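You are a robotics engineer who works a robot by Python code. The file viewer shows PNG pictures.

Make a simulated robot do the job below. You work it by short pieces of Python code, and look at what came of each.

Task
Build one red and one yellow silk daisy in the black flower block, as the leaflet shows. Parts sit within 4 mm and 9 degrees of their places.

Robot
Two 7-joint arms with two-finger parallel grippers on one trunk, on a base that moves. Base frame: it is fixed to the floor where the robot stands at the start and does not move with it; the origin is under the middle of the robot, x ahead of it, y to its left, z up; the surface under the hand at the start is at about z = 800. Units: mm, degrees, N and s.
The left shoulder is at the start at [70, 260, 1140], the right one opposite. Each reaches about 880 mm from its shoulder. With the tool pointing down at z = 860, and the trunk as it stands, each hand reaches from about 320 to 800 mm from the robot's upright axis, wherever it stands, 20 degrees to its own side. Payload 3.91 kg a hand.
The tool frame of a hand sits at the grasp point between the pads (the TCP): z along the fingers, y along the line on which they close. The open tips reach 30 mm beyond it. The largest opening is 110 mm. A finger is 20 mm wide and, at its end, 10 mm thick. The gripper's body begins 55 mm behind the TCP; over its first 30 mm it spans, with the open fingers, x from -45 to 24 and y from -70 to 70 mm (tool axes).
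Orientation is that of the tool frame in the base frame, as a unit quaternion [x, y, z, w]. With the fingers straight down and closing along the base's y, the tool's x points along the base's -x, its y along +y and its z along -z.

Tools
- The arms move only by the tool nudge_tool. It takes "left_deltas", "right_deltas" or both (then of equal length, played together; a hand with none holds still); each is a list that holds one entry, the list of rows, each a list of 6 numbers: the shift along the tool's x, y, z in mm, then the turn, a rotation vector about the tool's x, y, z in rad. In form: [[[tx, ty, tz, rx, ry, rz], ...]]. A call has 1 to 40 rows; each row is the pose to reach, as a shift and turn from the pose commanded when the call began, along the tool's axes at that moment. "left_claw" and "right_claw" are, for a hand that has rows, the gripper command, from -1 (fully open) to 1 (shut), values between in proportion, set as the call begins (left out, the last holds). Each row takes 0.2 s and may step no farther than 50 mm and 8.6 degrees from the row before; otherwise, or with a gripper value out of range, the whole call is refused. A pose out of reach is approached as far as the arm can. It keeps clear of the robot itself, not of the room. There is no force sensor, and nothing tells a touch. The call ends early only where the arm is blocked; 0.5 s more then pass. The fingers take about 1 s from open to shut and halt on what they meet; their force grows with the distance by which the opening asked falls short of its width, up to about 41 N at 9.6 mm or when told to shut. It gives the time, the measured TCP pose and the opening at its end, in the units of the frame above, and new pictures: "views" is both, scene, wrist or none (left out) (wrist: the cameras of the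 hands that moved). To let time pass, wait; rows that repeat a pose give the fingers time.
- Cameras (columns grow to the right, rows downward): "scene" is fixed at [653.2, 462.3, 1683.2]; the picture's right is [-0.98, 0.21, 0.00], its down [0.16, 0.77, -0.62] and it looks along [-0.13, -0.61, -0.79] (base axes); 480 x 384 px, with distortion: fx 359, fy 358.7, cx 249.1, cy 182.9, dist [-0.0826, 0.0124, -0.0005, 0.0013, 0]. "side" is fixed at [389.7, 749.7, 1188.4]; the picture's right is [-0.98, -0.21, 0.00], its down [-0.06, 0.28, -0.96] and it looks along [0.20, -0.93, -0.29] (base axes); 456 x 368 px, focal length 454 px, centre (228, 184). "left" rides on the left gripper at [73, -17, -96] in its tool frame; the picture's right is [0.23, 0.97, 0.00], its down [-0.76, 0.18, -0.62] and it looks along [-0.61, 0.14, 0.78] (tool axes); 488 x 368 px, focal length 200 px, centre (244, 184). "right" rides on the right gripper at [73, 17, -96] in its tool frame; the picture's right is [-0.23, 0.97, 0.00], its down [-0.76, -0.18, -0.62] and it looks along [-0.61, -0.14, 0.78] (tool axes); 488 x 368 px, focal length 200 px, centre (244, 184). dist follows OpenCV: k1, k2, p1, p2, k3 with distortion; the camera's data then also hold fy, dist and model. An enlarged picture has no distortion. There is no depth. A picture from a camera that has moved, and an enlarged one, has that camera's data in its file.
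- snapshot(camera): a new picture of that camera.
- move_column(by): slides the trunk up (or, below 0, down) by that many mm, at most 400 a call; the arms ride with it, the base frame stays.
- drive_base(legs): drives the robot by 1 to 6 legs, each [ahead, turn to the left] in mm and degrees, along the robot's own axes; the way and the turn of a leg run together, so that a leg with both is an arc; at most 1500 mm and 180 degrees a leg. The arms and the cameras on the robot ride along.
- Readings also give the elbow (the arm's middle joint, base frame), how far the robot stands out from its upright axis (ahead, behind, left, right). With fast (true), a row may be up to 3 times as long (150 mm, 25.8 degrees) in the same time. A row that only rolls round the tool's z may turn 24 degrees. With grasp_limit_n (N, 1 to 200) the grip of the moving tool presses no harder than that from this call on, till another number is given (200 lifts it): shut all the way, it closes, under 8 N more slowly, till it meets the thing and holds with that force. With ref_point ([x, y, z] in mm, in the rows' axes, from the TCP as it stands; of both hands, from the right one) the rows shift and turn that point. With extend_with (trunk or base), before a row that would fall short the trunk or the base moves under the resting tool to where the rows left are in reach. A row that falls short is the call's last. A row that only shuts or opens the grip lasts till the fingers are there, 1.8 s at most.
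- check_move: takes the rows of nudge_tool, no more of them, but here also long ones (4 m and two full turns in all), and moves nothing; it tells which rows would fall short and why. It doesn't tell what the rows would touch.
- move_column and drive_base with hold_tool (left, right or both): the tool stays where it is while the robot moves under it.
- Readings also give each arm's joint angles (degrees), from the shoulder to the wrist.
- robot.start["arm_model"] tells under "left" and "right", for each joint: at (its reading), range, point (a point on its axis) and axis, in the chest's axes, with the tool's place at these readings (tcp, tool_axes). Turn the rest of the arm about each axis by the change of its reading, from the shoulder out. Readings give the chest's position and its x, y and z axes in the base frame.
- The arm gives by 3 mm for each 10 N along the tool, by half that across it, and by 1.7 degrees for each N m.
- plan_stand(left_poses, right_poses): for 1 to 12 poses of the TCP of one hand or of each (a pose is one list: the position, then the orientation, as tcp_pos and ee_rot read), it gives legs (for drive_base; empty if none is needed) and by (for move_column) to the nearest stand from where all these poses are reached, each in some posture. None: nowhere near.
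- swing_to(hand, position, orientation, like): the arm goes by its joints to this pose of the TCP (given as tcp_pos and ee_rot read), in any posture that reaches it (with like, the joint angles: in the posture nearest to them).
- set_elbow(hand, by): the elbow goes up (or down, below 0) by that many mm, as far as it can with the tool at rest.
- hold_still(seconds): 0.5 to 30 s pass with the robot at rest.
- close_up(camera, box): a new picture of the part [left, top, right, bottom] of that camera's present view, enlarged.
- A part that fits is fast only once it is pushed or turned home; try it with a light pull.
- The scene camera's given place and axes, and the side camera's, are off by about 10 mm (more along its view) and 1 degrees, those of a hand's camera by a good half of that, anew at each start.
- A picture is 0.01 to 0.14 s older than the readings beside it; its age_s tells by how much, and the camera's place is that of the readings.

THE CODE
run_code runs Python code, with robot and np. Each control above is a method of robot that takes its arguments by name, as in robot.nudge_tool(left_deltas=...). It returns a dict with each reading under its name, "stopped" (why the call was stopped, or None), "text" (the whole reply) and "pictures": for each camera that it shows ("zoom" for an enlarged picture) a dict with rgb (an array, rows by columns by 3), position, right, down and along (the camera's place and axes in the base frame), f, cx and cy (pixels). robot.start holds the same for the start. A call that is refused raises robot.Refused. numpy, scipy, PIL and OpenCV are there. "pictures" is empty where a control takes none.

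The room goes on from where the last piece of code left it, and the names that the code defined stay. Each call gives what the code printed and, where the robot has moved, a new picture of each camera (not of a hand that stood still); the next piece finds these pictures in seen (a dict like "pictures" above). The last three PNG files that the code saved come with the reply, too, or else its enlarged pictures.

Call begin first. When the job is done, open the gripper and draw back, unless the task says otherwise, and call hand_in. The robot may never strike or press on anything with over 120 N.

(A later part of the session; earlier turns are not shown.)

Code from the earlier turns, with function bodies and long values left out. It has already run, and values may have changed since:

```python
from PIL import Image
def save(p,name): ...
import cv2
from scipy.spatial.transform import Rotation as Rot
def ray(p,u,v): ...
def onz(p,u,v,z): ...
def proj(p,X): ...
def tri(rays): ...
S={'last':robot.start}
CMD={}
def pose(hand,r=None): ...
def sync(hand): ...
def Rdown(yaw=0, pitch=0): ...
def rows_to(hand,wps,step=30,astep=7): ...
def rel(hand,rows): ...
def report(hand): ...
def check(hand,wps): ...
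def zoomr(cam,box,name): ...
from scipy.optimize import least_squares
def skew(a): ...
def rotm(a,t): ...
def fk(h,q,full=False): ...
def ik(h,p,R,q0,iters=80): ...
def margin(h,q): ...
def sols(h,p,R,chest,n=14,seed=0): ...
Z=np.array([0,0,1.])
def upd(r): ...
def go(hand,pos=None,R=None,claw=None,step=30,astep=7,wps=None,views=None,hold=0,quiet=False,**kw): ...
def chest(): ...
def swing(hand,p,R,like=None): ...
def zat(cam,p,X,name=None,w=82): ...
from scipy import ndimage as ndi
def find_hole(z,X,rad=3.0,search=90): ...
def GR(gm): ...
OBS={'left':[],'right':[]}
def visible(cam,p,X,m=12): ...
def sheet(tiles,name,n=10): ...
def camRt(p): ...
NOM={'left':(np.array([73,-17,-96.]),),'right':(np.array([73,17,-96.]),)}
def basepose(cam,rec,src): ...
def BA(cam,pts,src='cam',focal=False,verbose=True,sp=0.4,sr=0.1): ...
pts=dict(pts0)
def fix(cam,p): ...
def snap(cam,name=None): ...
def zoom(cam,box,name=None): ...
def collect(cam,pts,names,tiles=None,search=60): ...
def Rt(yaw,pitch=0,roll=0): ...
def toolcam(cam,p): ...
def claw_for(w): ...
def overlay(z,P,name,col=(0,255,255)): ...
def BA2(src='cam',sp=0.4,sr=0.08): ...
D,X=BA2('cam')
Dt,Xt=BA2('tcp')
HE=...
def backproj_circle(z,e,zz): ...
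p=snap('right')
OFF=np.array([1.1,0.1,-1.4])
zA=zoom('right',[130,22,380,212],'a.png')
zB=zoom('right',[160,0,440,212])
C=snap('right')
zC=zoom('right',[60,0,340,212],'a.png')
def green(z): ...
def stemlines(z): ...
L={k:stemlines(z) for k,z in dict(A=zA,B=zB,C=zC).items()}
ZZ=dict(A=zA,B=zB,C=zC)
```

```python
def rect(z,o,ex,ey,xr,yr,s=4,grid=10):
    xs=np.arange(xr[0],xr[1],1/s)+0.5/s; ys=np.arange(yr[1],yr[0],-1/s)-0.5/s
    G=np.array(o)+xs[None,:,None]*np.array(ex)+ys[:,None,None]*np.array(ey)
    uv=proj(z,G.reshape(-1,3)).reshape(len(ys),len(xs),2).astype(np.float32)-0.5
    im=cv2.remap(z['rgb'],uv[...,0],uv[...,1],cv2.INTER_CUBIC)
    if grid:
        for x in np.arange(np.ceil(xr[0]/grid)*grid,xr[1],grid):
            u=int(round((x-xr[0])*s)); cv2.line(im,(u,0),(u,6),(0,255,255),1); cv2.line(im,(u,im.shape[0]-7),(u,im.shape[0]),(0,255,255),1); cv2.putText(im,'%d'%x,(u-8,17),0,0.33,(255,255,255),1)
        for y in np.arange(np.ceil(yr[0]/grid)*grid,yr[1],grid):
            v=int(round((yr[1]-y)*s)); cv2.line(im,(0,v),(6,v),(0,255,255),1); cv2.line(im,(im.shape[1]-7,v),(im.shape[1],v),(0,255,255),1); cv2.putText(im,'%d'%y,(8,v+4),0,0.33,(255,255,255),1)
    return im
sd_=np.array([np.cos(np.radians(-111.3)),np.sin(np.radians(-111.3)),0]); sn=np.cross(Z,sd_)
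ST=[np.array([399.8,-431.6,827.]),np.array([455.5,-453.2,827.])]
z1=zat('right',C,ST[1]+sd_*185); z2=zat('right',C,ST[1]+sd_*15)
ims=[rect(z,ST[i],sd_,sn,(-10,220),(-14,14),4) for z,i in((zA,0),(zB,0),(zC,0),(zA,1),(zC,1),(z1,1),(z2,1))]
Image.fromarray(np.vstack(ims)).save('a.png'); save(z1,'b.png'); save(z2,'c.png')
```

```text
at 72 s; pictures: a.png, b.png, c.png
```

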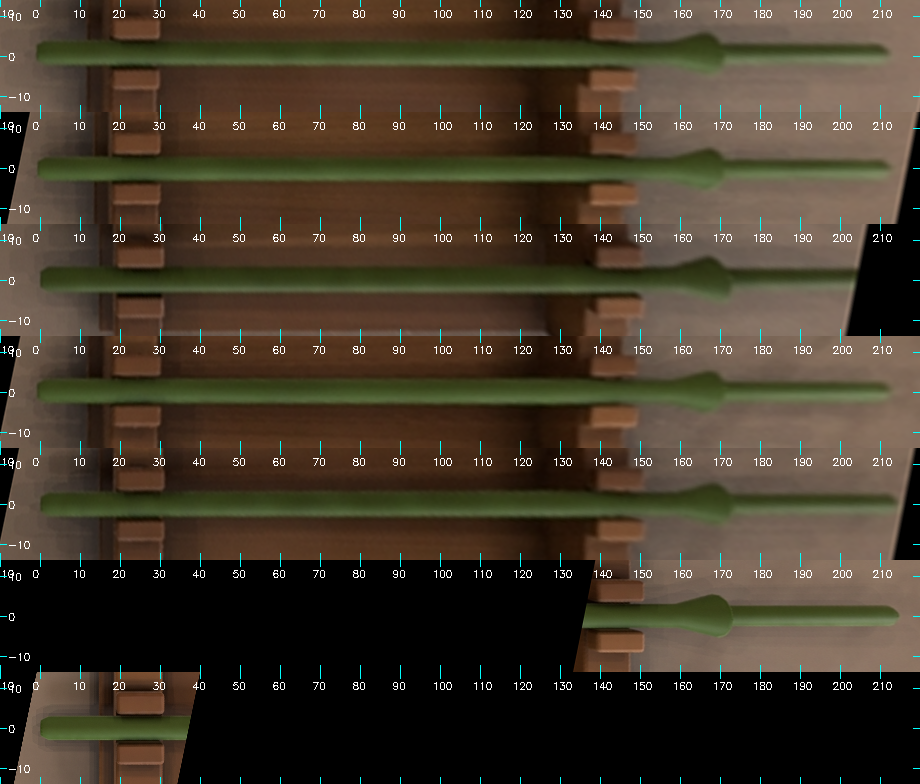

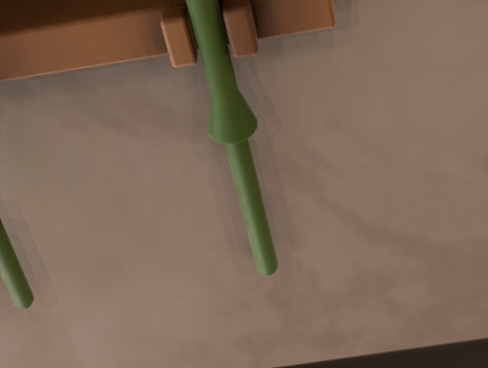

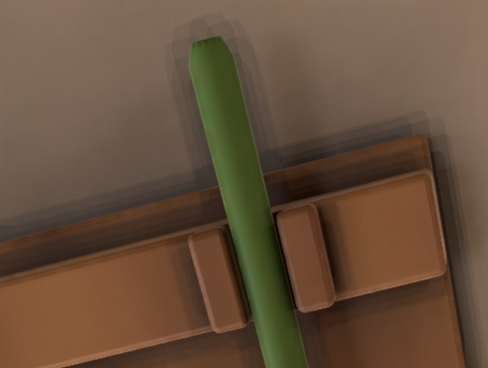

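```python
print('rack base',tri([ray(zA,325,43),ray(zC,319,54)]),tri([ray(zA,129,89),ray(zC,121,104)]))
ZG=19; LEV=80
Rg=Rdown(-111.3,-30)
def tcp_for(point,R,ptool): return np.array(point,float)+OFF-R.apply(ptool)
pg=tcp_for(ST[1]+sd_*LEV,Rg,[0,0,ZG]); print(pg)
foot_t=np.array([0,0,ZG])+LEV*np.array([np.cos(np.radians(30)),0,0.5])
print(sols('right',pg,Rg,chest()))
for yaw in(-10,10,30,50):
    Ri=Rdown(yaw,60)
    print(yaw,sols('right',tcp_for(pts['hN']+[0,0,20],Ri,foot_t),Ri,chest(),8)[:2]); print('   ',sols('right',tcp_for(pts['hF']+[0,0,-40],Ri,foot_t),Ri,chest(),8)[:2])
Ri=Rdown(20,60)
check('right',[(pg+[0,0,70],Rg),(pg,Rg),(pg+[0,0,150],Rg),([440,-480,1020],Rdown(-111,20)),([460,-400,1020],Rdown(-60,60)),(tcp_for(pts['hN']+[0,0,50],Ri,foot_t),Ri),(tcp_for(pts['hN']+[0,0,-45],Ri,foot_t),Ri)])
```

```text
rack base (array([ 473.41719925, -476.79203735,  802.25679123]), [0.29, 0.29]) (array([ 373.22396149, -436.94460963,  806.13724134]), [0.53, 0.53])
[ 424.08901487 -536.48636487  842.05448267]
[(19, array([  55.,   57.,  -94.,   89.,  -41.,    9., -153.]), array([ 186., -684., 1213.])), (7, array([ 76.,   4., 133.,  82.,  77.,  -9., -91.]), array([ 433., -503., 1235.]))]
-10 [(12, array([ -6., -11., -54., 111.,  60., -37., -34.]), array([ 122., -236.,  982.]))]
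    [(36, array([  2.,  13., -53., 108.,  44., -43.,   0.]), array([ 121., -403.,  974.])), (9, array([  70.,    3., -132.,  105.,  -75.,  -90., -157.]), array([ 441., -451., 1200.]))]
10 [(27, array([  6.,  10., -62., 117.,  38., -53.,  -5.]), array([ 150., -394.,  974.])), (9, array([  79.,  -10., -134.,  115.,  -75.,  -86., -159.]), array([ 477., -374., 1257.]))]
    [(34, array([ 14.,  31., -61., 110.,  14., -40.,  31.]), array([ 141., -531., 1023.])), (34, array([ -3.,  15., -29., 110.,  -7., -40.,  15.]), array([  87., -418.,  977.]))]
30 [(27, array([ 22.,  26., -64., 117.,  -8., -46.,  38.]), array([ 200., -517., 1025.])), (27, array([  6.,  14., -38., 117., -26., -47.,  28.]), array([ 146., -430.,  981.]))]
    [(39, array([  7.,  25., -29., 105., -34., -26.,  30.]), array([ 124., -498., 1004.])), (38, array([ 22.,  38., -60., 106., -12., -23.,  42.]), array([ 162., -581., 1061.]))]
50 [(33, array([ 33.,  30., -64., 111., -30., -24.,  49.]), array([ 241., -558., 1068.]))]
    [(47, array([ 32.,  39., -62.,  97., -28.,  -2.,  40.]), array([ 201., -602., 1092.]))]
right hand would fall short: row 5, 6, 7 (row 5: joint 3, 5 at its end (1 is at the shoulder); short by 19.0 mm and 17.0 degrees; another posture of the arm reaches the last pose; with extend_with the robot looks for a place from which the rows are in reach)
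at 72 s; pictures: scene, side
```

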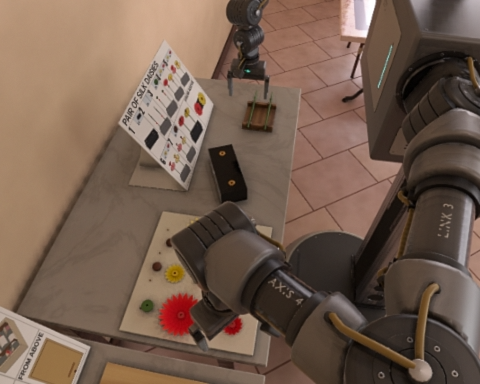

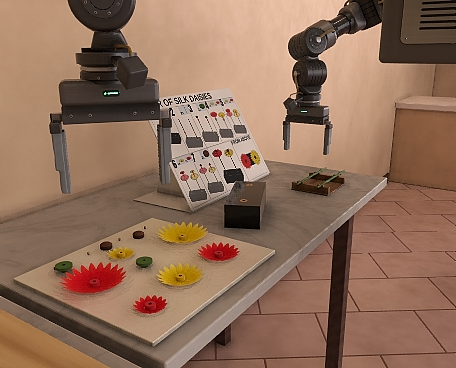

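```python
go('right',pg+[0,0,90],Rg,claw=claw_for(30),hold=1)
go('right',pg+[0,0,35],Rg,hold=1)
p=snap('right'); tp,TR=pose('right')
z=zoom('right',[140,0,360,220]); zt=toolcam('right',z)
# expected stem line in the tool frame if centred
d_t=np.array([np.cos(np.radians(30)),0,0.5]); dn_t=np.array([-0.5,0,np.cos(np.radians(30))])
overlay(zt,[np.array([0,0,ZG])+35*dn_t+s*d_t for s in range(-40,81,20)]+[[x,s*15,30] for x in(-10,10) for s in(-1,1)],'a.png')
```

```text
right at [ 423.6 -537.1  932.3] err [-0.5 -0.6  0.2] rot err [-0.03  0.23  0.02] grip 29.7 t 73.5
right at [ 423.6 -536.8  877. ] err [-0.5 -0.3 -0.1] rot err [-0.03  0.23  0.02] grip 29.7 t 74.6
at 75 s; pictures: scene, right, side, a.png
```

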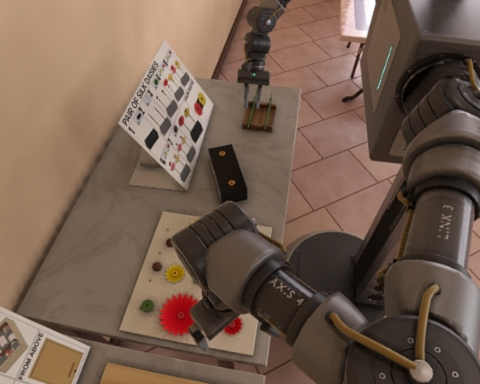

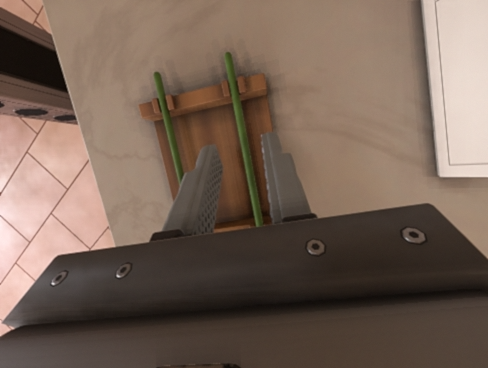

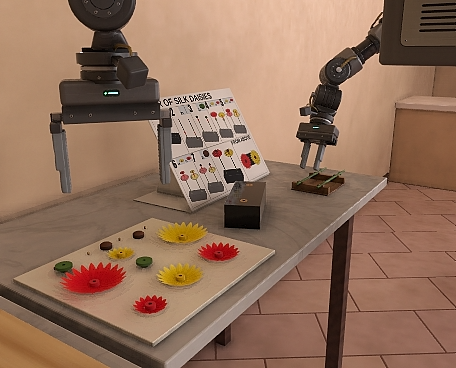

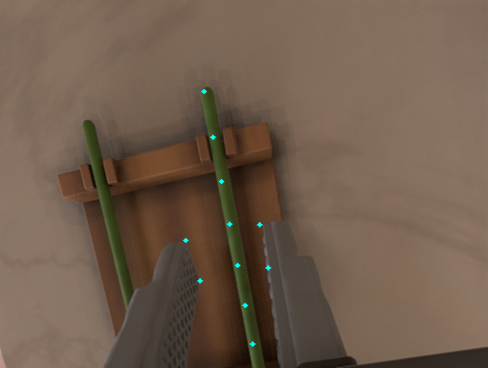

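```python
pg1=pg+Rg.apply([0,1.0,0])
go('right',pg1,Rg,step=12,hold=1)
go('right',claw=claw_for(10),hold=3)
go('right',claw=1,hold=3)
z=zoom('right',[140,0,360,220],'a.png')
go('right',pg1+[0,0,30],Rg,step=8)
go('right',pg1+[0,0,120],Rg,step=25,hold=1)
z=zoom('right',[140,0,360,220]); zt=toolcam('right',z)
overlay(zt,[np.array([0,0,ZG])+s*d_t for s in range(-40,81,20)],'b.png')
```

```text
right at [ 423.5 -536.3  841.7] err [-1.5  0.5 -0.4] rot err [0.15 0.17 0.09] grip 29.7 t 75.5
right at [ 423.7 -536.6  841.6] err [-1.3  0.2 -0.5] rot err [0.09 0.   0.14] grip 9.6 t 76.9
right at [ 423.8 -536.6  841.5] err [-1.2  0.2 -0.6] rot err [0.09 0.   0.14] grip 4.5 t 78.1
right at [ 425.3 -536.7  871.6] err [ 0.3  0.1 -0.5] rot err [ 0.   -0.06  0.11] grip 4.5 t 79.4
right at [ 424.8 -537.7  962.1] err [-0.2 -0.9  0. ] rot err [-0.06  0.03  0.13] grip 4.5 t 80.9
at 81 s; pictures: scene, right, side, a.png, b.png
```

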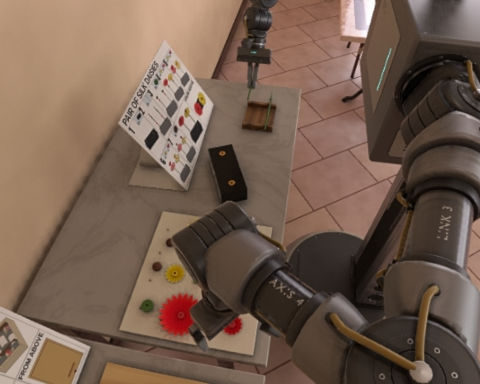

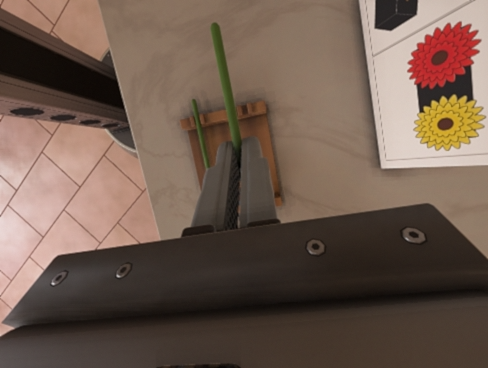

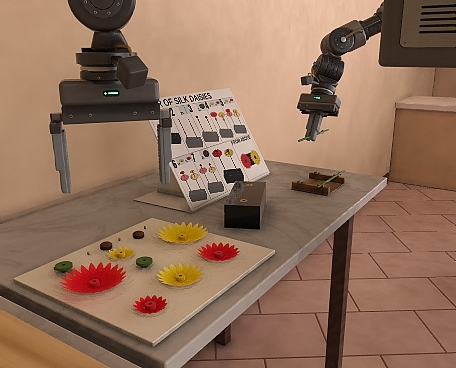

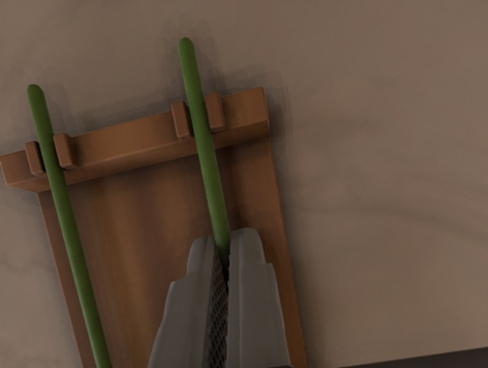

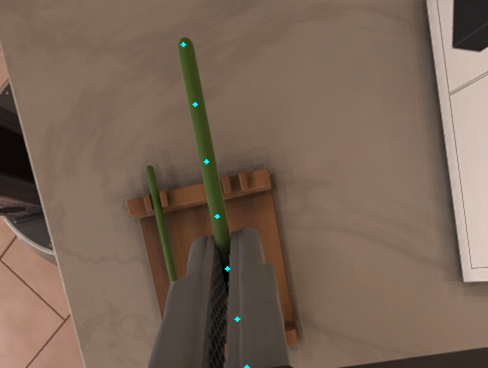

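```python
go('right',[430,-520,1040],Rg,hold=1)
def simpath(h,q1,ptool=((0,0,0),),n=9):
    q0=np.array(S['last'][h+'_joint angles']); c,hd=chest(); Rc=Rot.from_euler('z',hd,degrees=True)
    for t in np.linspace(0,1,n):
        p,R,P,_=fk(h,q0+(np.array(q1)-q0)*t,True)
        print(round(t,2),[(Rc.apply(p+R@np.array(x))+c).round(0) for x in ptool],'elbow',(Rc.apply(P[3])+c).round(0))
Ri=Rdown(25,60)
s=sols('right',[500,-300,1030],Ri,chest()); print(s, S['last']['right_joint angles'])
tip_t=np.array([0,0,ZG])-131*d_t
simpath('right',s[0][1],(foot_t,tip_t))
```

```text
right at [ 430.  -520.2 1040.4] err [ 0.  -0.2  0.4] rot err [-0.06  0.03  0.13] grip 4.5 t 82.0
[(9, array([ 29.,  44., -64., 135., -14., -50.,  58.]), array([ 170., -619., 1095.])), (9, array([ 15.,  36., -40., 135., -35., -50.,  60.]), array([ 141., -568., 1043.])), (0, array([   1.,  -23.,   -9.,  136.,   79., -106., -117.]), array([ 196., -205.,  997.]))] [87.0, 66.8, -101.1, 115.2, -55.2, 12.8, -130.0]
0.0 [array([ 463., -435., 1023.]), array([ 388., -632., 1023.])] elbow [ 163. -712. 1327.]
0.12 [array([ 509., -413., 1010.]), array([ 372., -573., 1004.])] elbow [ 179. -708. 1305.]
0.25 [array([ 546., -396., 1001.]), array([ 362., -499.,  993.])] elbow [ 191. -702. 1279.]
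0.38 [array([ 571., -384.,  993.]), array([ 363., -416.,  995.])] elbow [ 200. -694. 1250.]
0.5 [array([ 582., -375.,  982.]), array([ 377., -335., 1014.])] elbow [ 204. -683. 1219.]
0.62 [array([ 578., -364.,  969.]), array([ 406., -273., 1051.])] elbow [ 204. -670. 1187.]
0.75 [array([ 561., -347.,  954.]), array([ 446., -242., 1095.])] elbow [ 198. -655. 1155.]
0.88 [array([ 538., -321.,  942.]), array([ 487., -249., 1134.])] elbow [ 188. -637. 1124.]
1.0 [array([ 516., -289.,  940.]), array([ 516., -290., 1151.])] elbow [ 172. -617. 1094.]
at 82 s; pictures: scene, right, side
```

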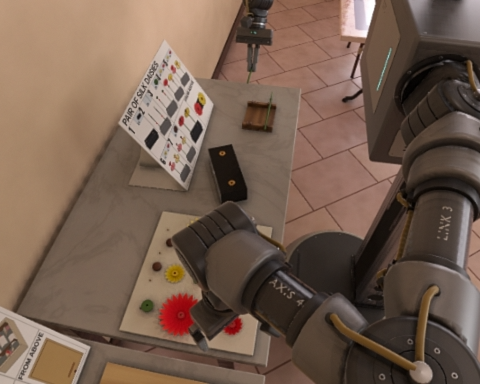

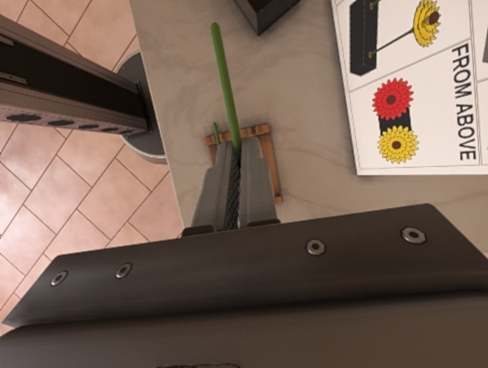

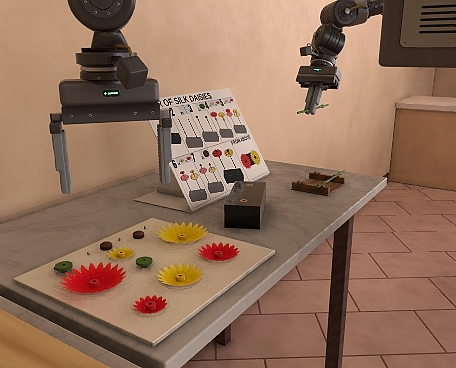

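```python
swing('right',[510,-290,1030],Ri,[25,38,-60,132,-14,-50,52])
go('right',tcp_for(pts['hN']+[0,0,25],Ri,foot_t),Ri,hold=1)
check('left',[([640,100,1000],Rdown(-90,10)),([610,-50,950],Rdown(-110,25))])
```

```text
right at [ 509.3 -290.4 1029.8] err [-0.7 -0.4 -0.2] rot err [-0.12  0.12 -0.11] grip 4.5 t 87.2
[27.0, 40.7, -60.0, 133.4, -17.9, -50.7, 57.6] [175.0, -598.4, 1082.3] None
right at [ 543.6 -202.9  970.6] err [-1.5 -1.6  1.4] rot err [-0.06  0.03  0.03] grip 4.5 t 88.6
every row is in reach
at 89 s; pictures: scene, right, side
```

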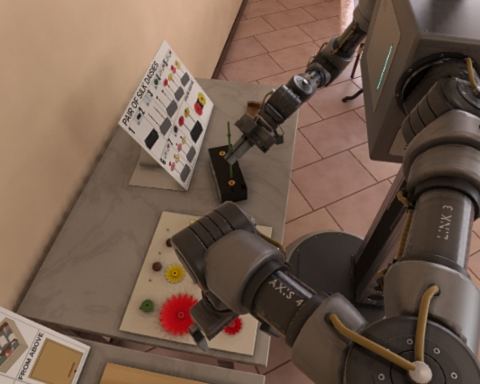

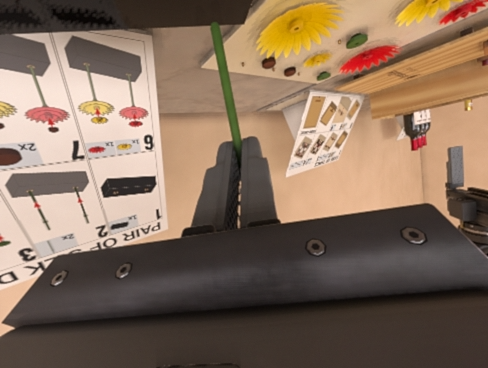

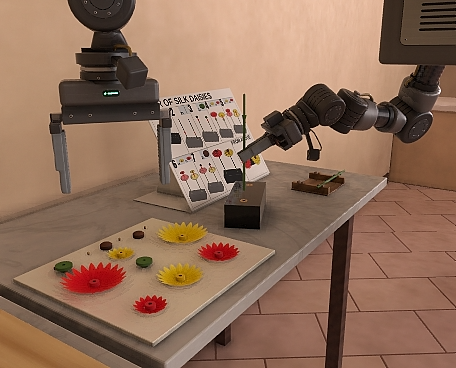

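```python
go('left',wps=[([620,100,1020],Rdown(-90,10)),([565,-60,990],Rdown(-92,45))],hold=1)
p=snap('left'); print(S['last']['left_joint angles'])
zat('left',p,pts['hN']+[0,0,20],'a.png')
```

```text
left at [564.1 -58.2 989.6] err [-0.9  1.8 -0.4] rot err [-0.01 -0.28 -0.16] grip 109.8 t 91.5
[71.4, 54.9, -108.0, 127.6, -21.0, -17.9, 67.0]
at 91 s; pictures: scene, left, side, a.png
```

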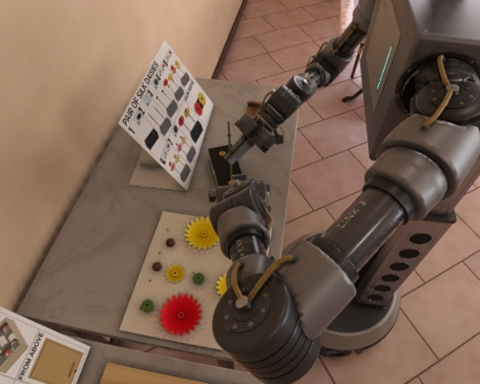

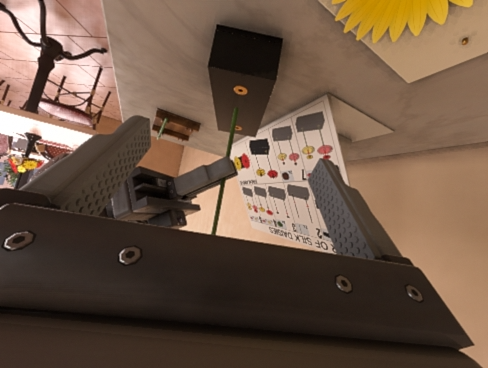

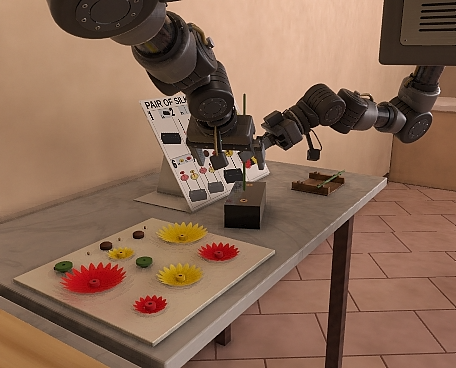

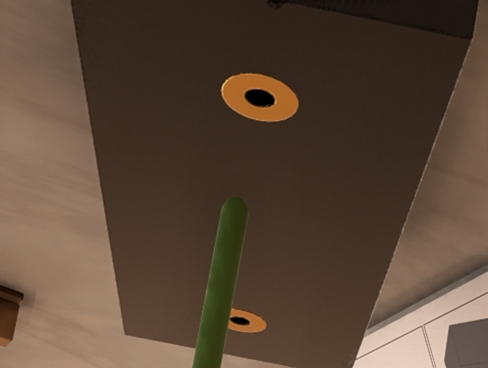

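```python
def zspan(cam,p,P,pad=8,name=None):
    uv=np.array([proj(p,X) for X in P]); lo=uv.min(0)-pad; hi=uv.max(0)+pad; H,Wd=p['rgb'].shape[:2]
    w=max(hi[0]-lo[0],(hi[1]-lo[1])*Wd/H,82); w=min(w,Wd); h=w*H/Wd; c=(lo+hi)/2
    l=int(np.clip(round(c[0]-w/2),0,Wd-np.ceil(w))); t=int(np.clip(round(c[1]-h/2),0,H-np.ceil(h)))
    return zoom(cam,[l,t,l+int(np.ceil(w)),t+int(np.ceil(h))],name)
def ring_center(z,X):
    g=z['rgb'].astype(float); m=(g[...,0]-g[...,2]>55)&(g[...,0]>g[...,1]+15)
    lab,n=ndi.label(m); c=proj(z,X); best=None
    for i in range(1,n+1):
        yy,xx=np.nonzero(lab==i)
        if len(yy)<60: continue
        d=np.hypot(xx.mean()-c[0],yy.mean()-c[1])
        if best is None or d<best[0]: best=(d,i)
    if best is None: return None
    mm=(lab==best[1]).astype(np.uint8); k=max(cv2.findContours(mm,cv2.RETR_EXTERNAL,cv2.CHAIN_APPROX_NONE)[0],key=len)[:,0,:]
    hull=cv2.convexHull(k)[:,0,:]; H,Wd=mm.shape; hull=hull[(hull[:,1]>0)&(hull[:,1]<H-1)]
    Q=np.array([onz(z,u+.5,v+.5,X[2]) for u,v in hull])[:,:2]
    s=least_squares(lambda x:np.hypot(*(Q-x[:2]).T)-x[2],[X[0],X[1],9],loss='soft_l1',f_scale=0.15)
    return np.r_[s.x[:2],X[2]],s.x[2]
def lat_axis(p,X):
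    d=np.array(X)-p['position']; d[2]=0; d/=np.linalg.norm(d); return np.cross(d,Z)
def stem_fit(z,X0,z0,z1,s=8,half=12,zr=None):
    ex=lat_axis(z,X0); im=rect(z,X0,ex,Z,(-half,half),(z0,z1),s,0); g=green(dict(rgb=im)); out=[]
    for i in range(len(g)):
        idx=np.nonzero(g[i]>0.0)[0]
        if len(idx)>3.5*s and idx[-1]-idx[0]<len(idx)+3 : out.append((z1-(i+.5)/s,(idx[0]+idx[-1]+1)/2/s-half,(idx[-1]-idx[0]+1)/s))
    out=np.array(out)
    if len(out)<10: return ex,None,None
    f=least_squares(lambda x:x[0]+x[1]*out[:,0]-out[:,1],[0,0],loss='soft_l1',f_scale=0.1).x
    return ex,f,out
def stem_vs_hole(H,ztop=55,zlo=10):
    ims=[];A=[];bb=[];tt=[]
    for cam in('right','left'):
        p=snap(cam); z=zspan(cam,p,[H-Z*8,H+Z*ztop]); rc=ring_center(z,H); H1=rc[0] if rc and abs(rc[1]-8.8)<1 else H
        ex,f,out=stem_fit(z,H1,zlo,ztop)
        print(cam,'ring',None if rc is None else ((rc[0]-H).round(2),round(rc[1],2)),'ex',ex.round(2),'off at hole %.2f lean %.2f deg, width %.2f'%(f[0],np.degrees(f[1]),np.median(out[:,2])))
        A.append(ex[:2]);bb.append(f[0]);tt.append(f[1])
        im=rect(z,H1,ex,Z,(-16,16),(-10,ztop),8,5); cv2.line(im,(128,0),(128,im.shape[0]),(255,0,255),1); ims.append(im)
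    Image.fromarray(np.hstack(ims)).save('a.png')
    off=np.linalg.solve(A,bb); lean=np.linalg.solve(A,tt); print('offset xy',off.round(2),'lean deg',np.degrees(lean).round(2))
    return off,lean
go('right',CMD['right'][0]-Z*19,hold=2)
off,lean=stem_vs_hole(pts['hN'])
```

```text
right at [ 544.5 -202.1  950. ] err [-0.6 -0.8 -0.2] rot err [-0.02  0.04  0.19] grip 4.5 t 92.1
right ring (array([-0.64, -1.52,  0.  ]), np.float64(8.49)) ex [ 0.3  -0.95  0.  ] off at hole 0.63 lean -0.01 deg, width 5.50
left ring (array([0.43, 1.31, 0.  ]), np.float64(8.72)) ex [-1.   -0.01  0.  ] off at hole 0.53 lean -0.25 deg, width 5.50
offset xy [-0.52 -0.82] lean deg [0.25 0.08]
at 92 s; pictures: scene, right, side, a.png
```

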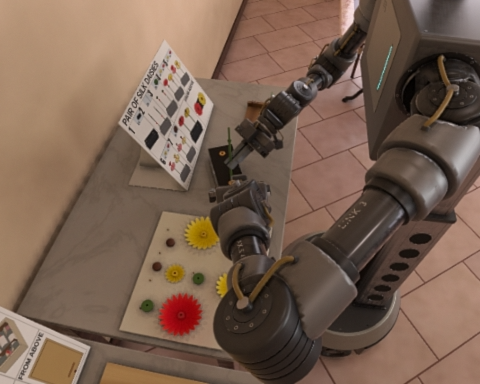

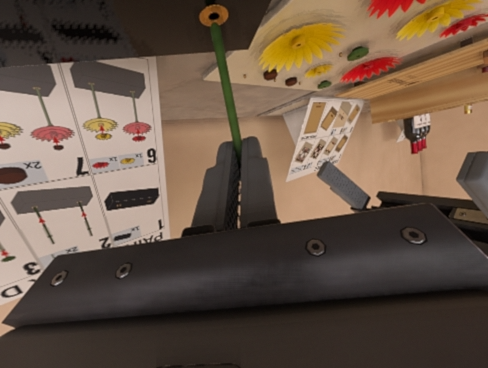

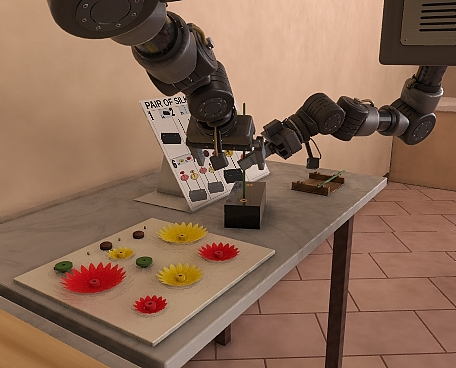

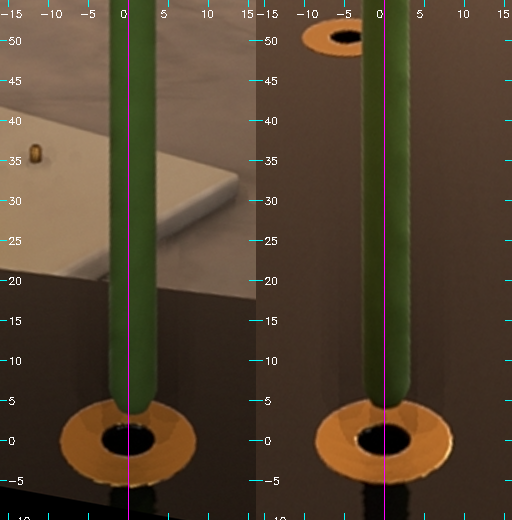

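```python
go('right',CMD['right'][0]-np.r_[off,3],hold=2)
off,lean=stem_vs_hole(pts['hN'])
if np.hypot(*off)<0.7:
    go('right',CMD['right'][0]-np.r_[off,3],hold=1)
    for i in range(3):
        go('right',CMD['right'][0]-Z*3,hold=1)
        if pose('right')[0][2]-CMD['right'][0][2]>2: break
    off,lean=stem_vs_hole(pts['hN'])
```

```text
right at [ 545.6 -200.   948.1] err [-0.   0.5  0.9] rot err [-0.11 -0.04  0.15] grip 4.5 t 92.8
right ring (array([1.01, 0.29, 0.  ]), np.float64(8.49)) ex [ 0.29 -0.96  0.  ] off at hole -0.16 lean -0.10 deg, width 5.50
left ring (array([0.38, 1.24, 0.  ]), np.float64(8.65)) ex [-1.   -0.01  0.  ] off at hole 0.10 lean -0.31 deg, width 5.50
offset xy [-0.1   0.14] lean deg [0.31 0.2 ]
right at [ 547.3 -199.5  943.8] err [ 1.6  1.1 -0.4] rot err [-0.21  0.26 -0.02] grip 4.5 t 93.3
right at [ 544.9 -200.5  942. ] err [-0.8  0.1  0.8] rot err [-0.01 -0.02  0.21] grip 4.5 t 93.9
right at [ 545.8 -201.   939. ] err [ 0.1 -0.4  0.8] rot err [-0.01 -0.02  0.21] grip 4.5 t 94.4
right at [ 545.9 -201.3  934.7] err [ 0.2 -0.7 -0.5] rot err [-0.14  0.12  0.14] grip 4.5 t 94.9
right ring (array([0.26, 0.58, 0.  ]), np.float64(8.48)) ex [ 0.29 -0.96  0.  ] off at hole 0.28 lean -0.08 deg, width 5.50
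left ring (array([0.32, 1.32, 0.  ]), np.float64(8.68)) ex [-1.   -0.01  0.  ] off at hole -0.24 lean -0.32 deg, width 5.50
offset xy [ 0.24 -0.22] lean deg [0.32 0.18]
at 95 s; pictures: scene, right, side, a.png
```

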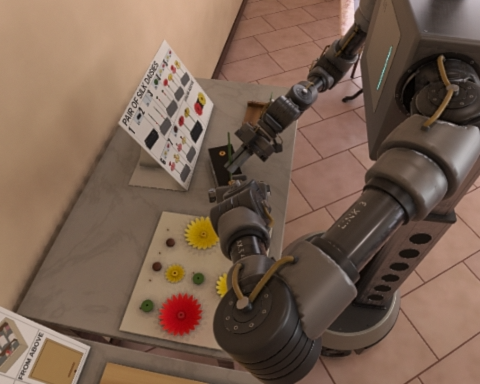

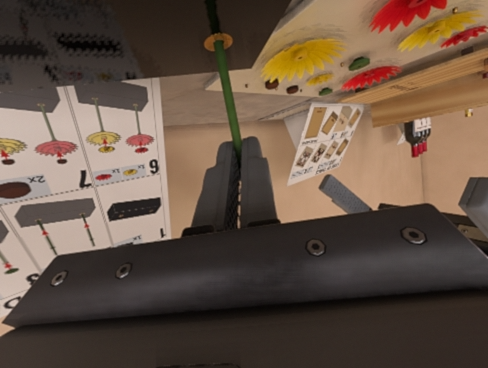

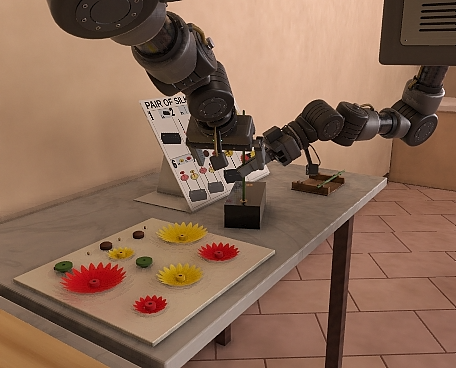

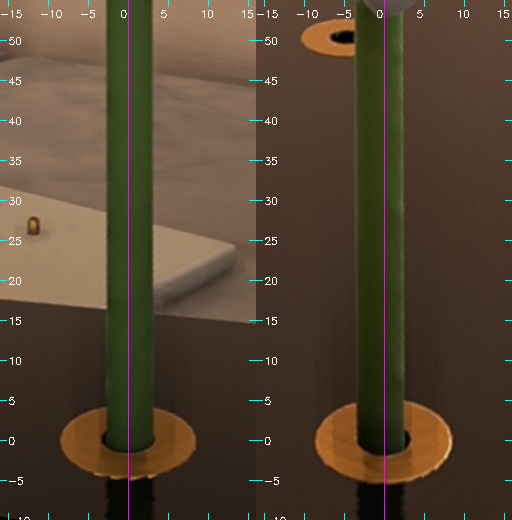

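```python
def zerr(h): return pose(h)[0][2]-CMD[h][0][2]
def push(h,n,dz=3,lim=2.5):
    for i in range(n):
        go(h,CMD[h][0]-Z*dz,hold=1)
        if zerr(h)>lim: break
push('right',13)
```

```text
right at [ 546.  -201.   933.5] err [ 0.3 -0.4  1.3] rot err [-0.14  0.12  0.14] grip 4.5 t 95.5
right at [ 546.1 -201.2  928.9] err [ 0.4 -0.6 -0.3] rot err [-0.08  0.13  0.05] grip 4.5 t 95.9
right at [ 545.9 -201.   926.1] err [ 0.2 -0.4 -0.1] rot err [-0.18  0.11 -0.01] grip 4.5 t 96.4
right at [ 545.9 -200.7  924.8] err [ 0.2 -0.1  1.6] rot err [-0.21  0.26 -0.02] grip 4.5 t 97.0
right at [ 545.2 -201.6  920.3] err [-0.5 -1.   0.1] rot err [-0.08  0.13  0.05] grip 4.5 t 97.4
right at [ 545.2 -199.3  917.2] err [-0.5  1.3 -0. ] rot err [-0.08  0.13  0.05] grip 4.5 t 97.9
right at [ 545.7 -200.3  914.7] err [-0.   0.3  0.5] rot err [-0.1   0.22  0.06] grip 4.5 t 98.5
right at [ 545.7 -201.   911.8] err [-0.  -0.4  0.6] rot err [-0.01 -0.02  0.21] grip 4.5 t 99.0
right at [ 546.2 -199.9  909.1] err [0.5 0.7 0.9] rot err [-0.01 -0.02  0.21] grip 4.5 t 99.5
right at [ 543.9 -200.4  906. ] err [-1.8  0.2  0.8] rot err [-0.01 -0.02  0.21] grip 4.5 t 100.0
right at [ 545.8 -201.3  902.1] err [ 0.1 -0.7 -0.1] rot err [-0.05 -0.03  0.05] grip 4.5 t 100.5
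right at [ 546.3 -201.   899.5] err [ 0.6 -0.4  0.3] rot err [-0.01 -0.02  0.21] grip 4.5 t 101.1
right at [ 544.1 -200.   898.5] err [-1.6  0.6  2.3] rot err [-0.01 -0.02  0.21] grip 4.5 t 101.5
at 102 s; pictures: scene, right, side
```

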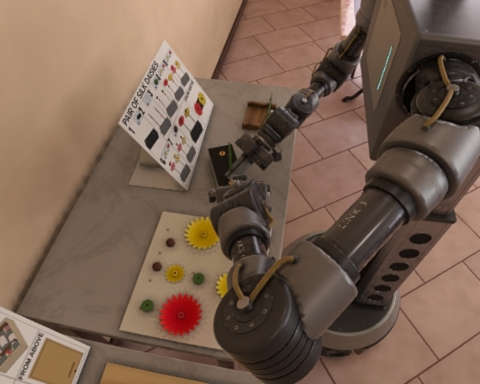

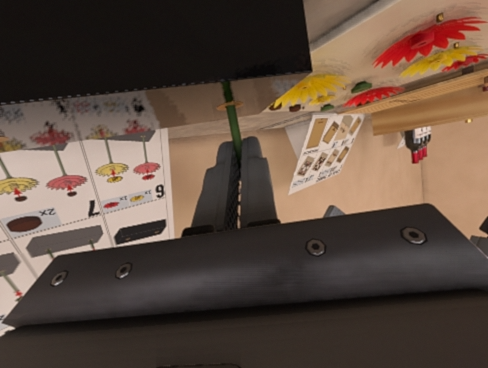

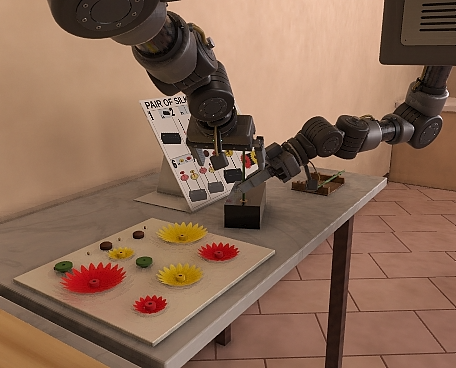

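```python
def collar_z(cam,H,z0=105,z1=140,ret=False):
    p=snap(cam); z=zspan(cam,p,[H+Z*z0,H+Z*z1]); ex=lat_axis(z,H); s=10
    im=rect(z,H,ex,Z,(-12,12),(z0,z1),s,0); g=green(dict(rgb=im)); w=(g>0).sum(1)/s; w=ndi.uniform_filter1d(w,3)
    i=np.argmax(w); j=i
    while j>0 and w[j]>7: j-=1
    k=i
    while k<len(w)-1 and w[k]>7.5: k+=1
    return round(z1-j/s,2),round(z1-k/s,2),rect(z,H,ex,Z,(-12,12),(z0,z1),s,5)
ims=[]
c=collar_z('left',pts['hN']); print(c[:2]); ims.append(c[2])
for i in range(4):
    go('right',CMD['right'][0]-Z*1.5,hold=1); c=collar_z('left',pts['hN']); print(c[:2]); ims.append(c[2])
    if zerr('right')>4: break
Image.fromarray(np.hstack(ims)).save('a.png')
```

```text
(np.float64(122.2), np.float64(117.0))
right at [ 543.9 -200.   898.4] err [-1.8  0.6  3.7] rot err [ 0.07 -0.36  0.19] grip 4.5 t 102.0
(np.float64(122.2), np.float64(117.4))
right at [ 544.2 -200.   898.4] err [-1.5  0.6  5.2] rot err [ 0.1  -0.25  0.11] grip 4.5 t 102.7
(np.float64(120.7), np.float64(115.9))
at 103 s; pictures: scene, side, a.png
```

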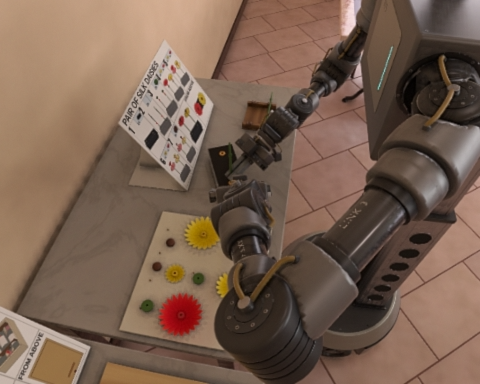

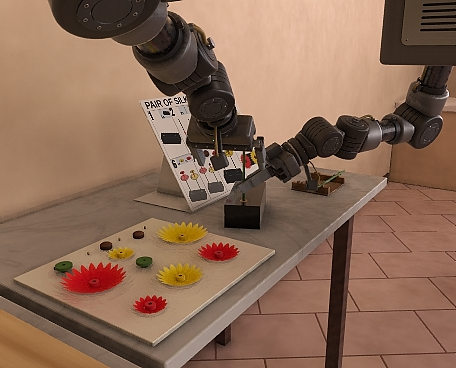

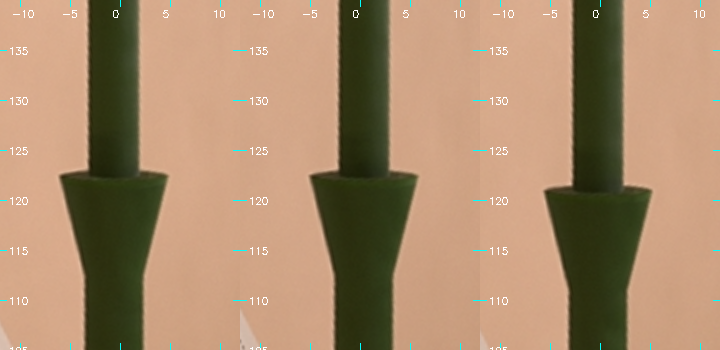

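```python
def anchored(cam,H):
    """picture whose pose is shifted so that the ring is seen where it is known to be"""
    p=snap(cam); z=zspan(cam,p,[H]); rc=ring_center(z,H); o,d=z['position'],rc[0]-z['position']; d/=np.linalg.norm(d)
    e=H-o; sh=e-d*(e@d); return p,sh
def collar_z(cam,H,z0=105,z1=140):
    p,sh=anchored(cam,H); z=zspan(cam,p,[H+Z*z0,H+Z*z1]); z['position']=z['position']+sh; ex=lat_axis(z,H); s=10
    im=rect(z,H,ex,Z,(-12,12),(z0,z1),s,0); g=green(dict(rgb=im)); w=(g>0).sum(1)/s; w=ndi.uniform_filter1d(w,3)
    i=np.argmax(w); j=i
    while j>0 and w[j]>7: j-=1
    return round(z1-j/s,2),sh.round(2),rect(z,H,ex,Z,(-12,12),(z0,z1),s,5)
print(collar_z('left',pts['hN'])[:2])
for dz in(1.5,1.5,-4,-3):
    go('right',CMD['right'][0]-Z*dz,hold=1); print(collar_z('left',pts['hN'])[:2])
save(zoom('left',[180,60,280,200]),'a.png')
```

```text
(np.float64(122.2), array([ 0.18, -0.83,  1.35]))
right at [ 543.7 -200.   898.3] err [-2.   0.6  6.6] rot err [ 0.2  -0.49  0.26] grip 4.5 t 103.2
(np.float64(122.4), array([ 0.51, -0.62,  1.01]))
right at [ 543.8 -200.1  898.2] err [-1.9  0.5  8. ] rot err [ 0.24 -0.59 -0.01] grip 4.5 t 103.7
(np.float64(122.3), array([-1.06, -0.11,  0.16]))
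right at [ 544.3 -199.9  898.4] err [-1.4  0.7  4.2] rot err [ 0.12 -0.09  0.  ] grip 4.5 t 104.2
(np.float64(122.6), array([ 1.09,  0.7 , -1.13]))
right at [ 544.4 -199.8  898.5] err [-1.3  0.8  1.3] rot err [ 0.07 -0.1   0.1 ] grip 4.5 t 104.7
(np.float64(122.7), array([-0.08, -0.21,  0.33]))
at 105 s; pictures: scene, side, a.png
```

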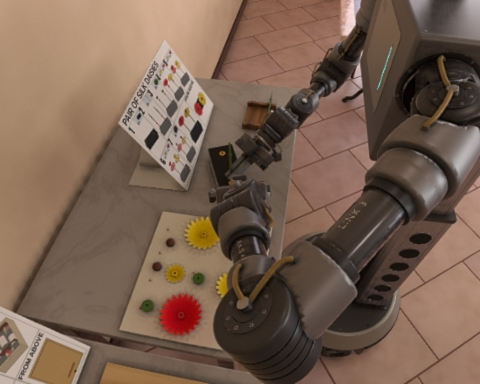

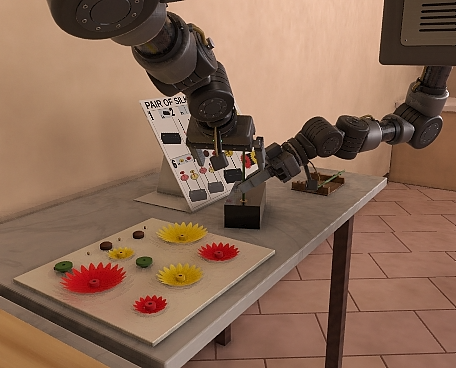

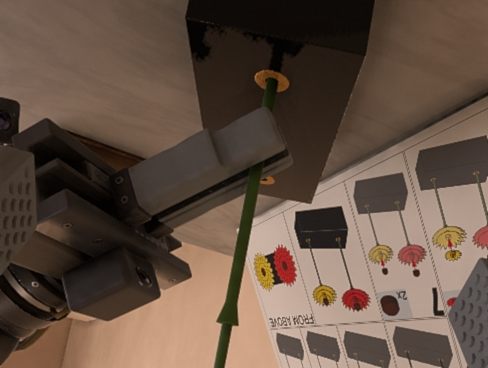

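```python
for dz in(-1.3,-1,-1):
    go('right',CMD['right'][0]-Z*dz,hold=1); print(collar_z('left',pts['hN'])[:2])
```

```text
right at [ 544.4 -199.8  898.5] err [-1.3  0.8 -0. ] rot err [-0.01 -0.02  0.21] grip 4.5 t 105.2
(np.float64(122.7), array([ 0.04, -0.21,  0.35]))
right at [ 545.7 -200.2  899.6] err [-0.   0.4  0.1] rot err [-0.18  0.11 -0.01] grip 4.5 t 105.7
(np.float64(123.1), array([ 0.11, -0.23,  0.37]))
right at [ 546.3 -200.5  901. ] err [0.6 0.1 0.5] rot err [-0.18  0.11 -0.01] grip 4.5 t 106.2
(np.float64(124.1), array([ 0.11, -0.19,  0.32]))
at 106 s; pictures: scene, side, 322_zoom.png, 325_zoom.png, 326_zoom.png
```

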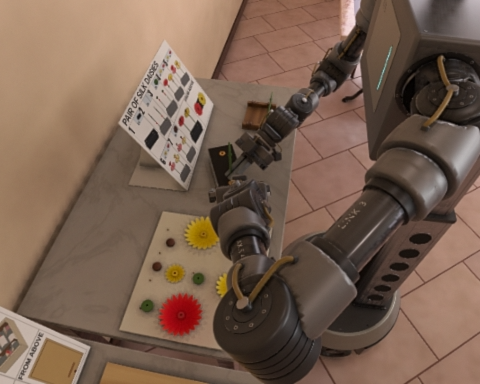

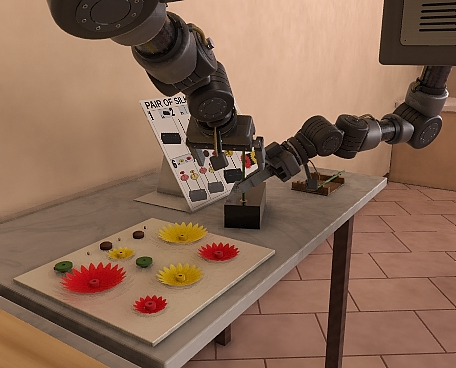

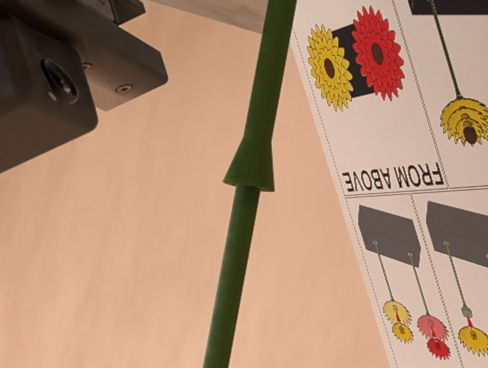

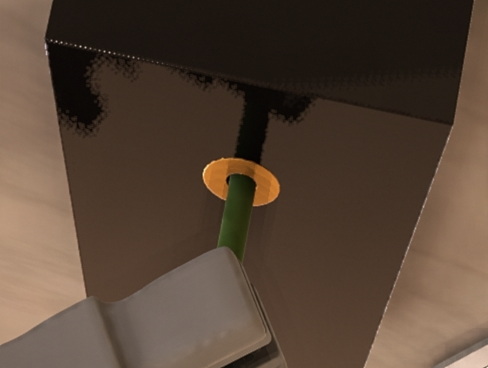

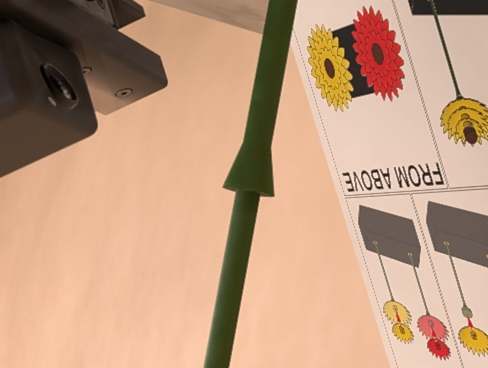

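```python
go('right',CMD['right'][0]-Z*6,step=2,hold=1); print(collar_z('left',pts['hN'])[:2])
go('right',CMD['right'][0]+Z*3.3,hold=1); print(collar_z('left',pts['hN'])[:2])
go('right',claw=claw_for(30),hold=4)
fw=np.array([np.cos(np.radians(25)),np.sin(np.radians(25)),0])
go('right',CMD['right'][0]-fw*45+Z*20,step=15)
c=collar_z('left',pts['hN']); print(c[:2])
go('right',[500,-290,1030],Ri,hold=1)
off,lean=None,None
p=snap('left'); z=zspan('left',p,[pts['hN'],pts['hN']+Z*160],name='a.png')
```

```text
right at [ 544.5 -200.9  898. ] err [-1.2 -0.3  3.5] rot err [ 0.01 -0.27  0.05] grip 4.5 t 107.1
(np.float64(122.6), array([ 0.74, -0.07,  0.12]))
right at [ 546.2 -200.4  899.8] err [0.5 0.2 2. ] rot err [-0.03  0.14 -0.05] grip 4.5 t 107.6
(np.float64(122.6), array([-0.69, -0.55,  0.9 ]))
right at [ 546.2 -200.3  897.9] err [0.5 0.3 0.1] rot err [-0.03  0.14 -0.05] grip 30.4 t 109.2
right at [ 504.4 -219.9  916.7] err [-0.5 -0.2 -1.1] rot err [0.01 0.15 0.1 ] grip 30.4 t 110.5
(np.float64(122.6), array([-0.5 , -0.59,  0.95]))
right at [ 498.5 -289.5 1030.3] err [-1.5  0.5  0.3] rot err [0.03 0.05 0.09] grip 30.4 t 112.1
at 112 s; pictures: scene, right, side, a.png
```

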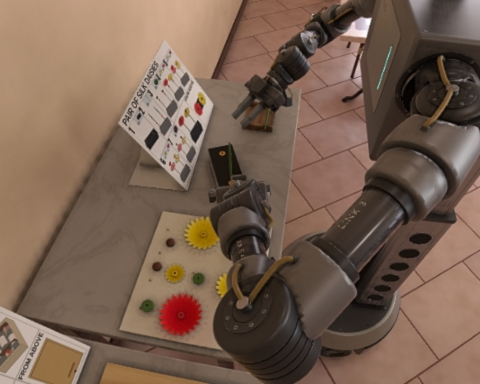

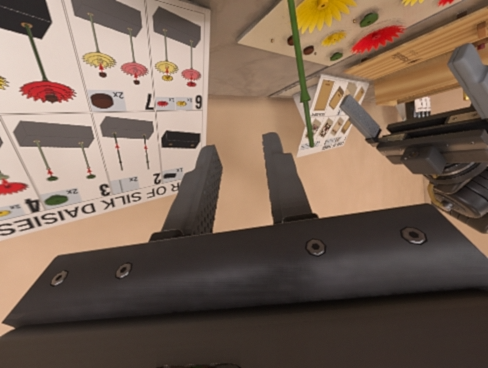

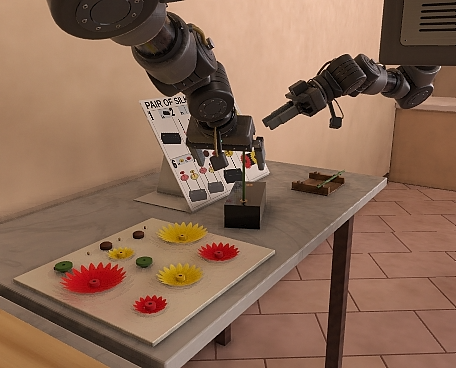

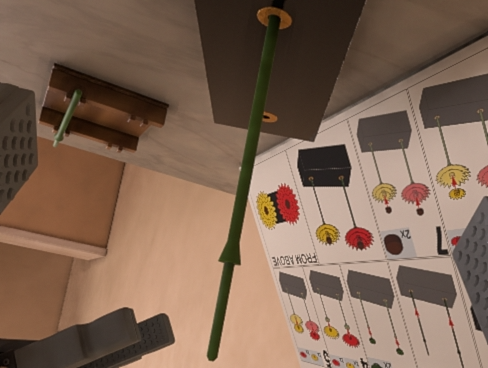

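```python
go('right',[510,-350,1040],Ri,hold=1)
swing('right',[420,-510,1030],Rg,[87,66.8,-101,115,-55,13,-130])
pg=tcp_for(ST[0]+sd_*LEV,Rg,[0,0,ZG])+Rg.apply([0,1.0,0])
go('right',pg+[0,0,90],Rg,claw=claw_for(30),hold=1)
go('right',pg+[0,0,35],Rg,hold=1)
z=zoom('right',[140,0,360,220]); zt=toolcam('right',z)
overlay(zt,[np.array([0,0,ZG])+35*dn_t+s*d_t for s in range(-40,81,20)]+[[x,s*15,30] for x in(-10,10) for s in(-1,1)],'a.png')
```

```text
right at [ 510.  -350.8 1040.9] err [ 0.  -0.8  0.9] rot err [0.14 0.02 0.17] grip 30.4 t 113.1
right at [ 420.8 -509.6 1030. ] err [0.8 0.4 0. ] rot err [-0.06  0.03  0.13] grip 30.4 t 117.2
[85.1, 67.6, -99.7, 117.8, -55.1, 10.9, -128.8] [152.8, -713.0, 1314.3] None
right at [ 369.6 -514.3  931.8] err [ 0.3  0.9 -0.3] rot err [-0.12  0.16 -0.01] grip 30.4 t 118.7
right at [ 369.1 -514.9  877.1] err [-0.2  0.3  0. ] rot err [-0.12  0.16 -0.01] grip 30.4 t 119.7
at 120 s; pictures: scene, right, side, a.png
```

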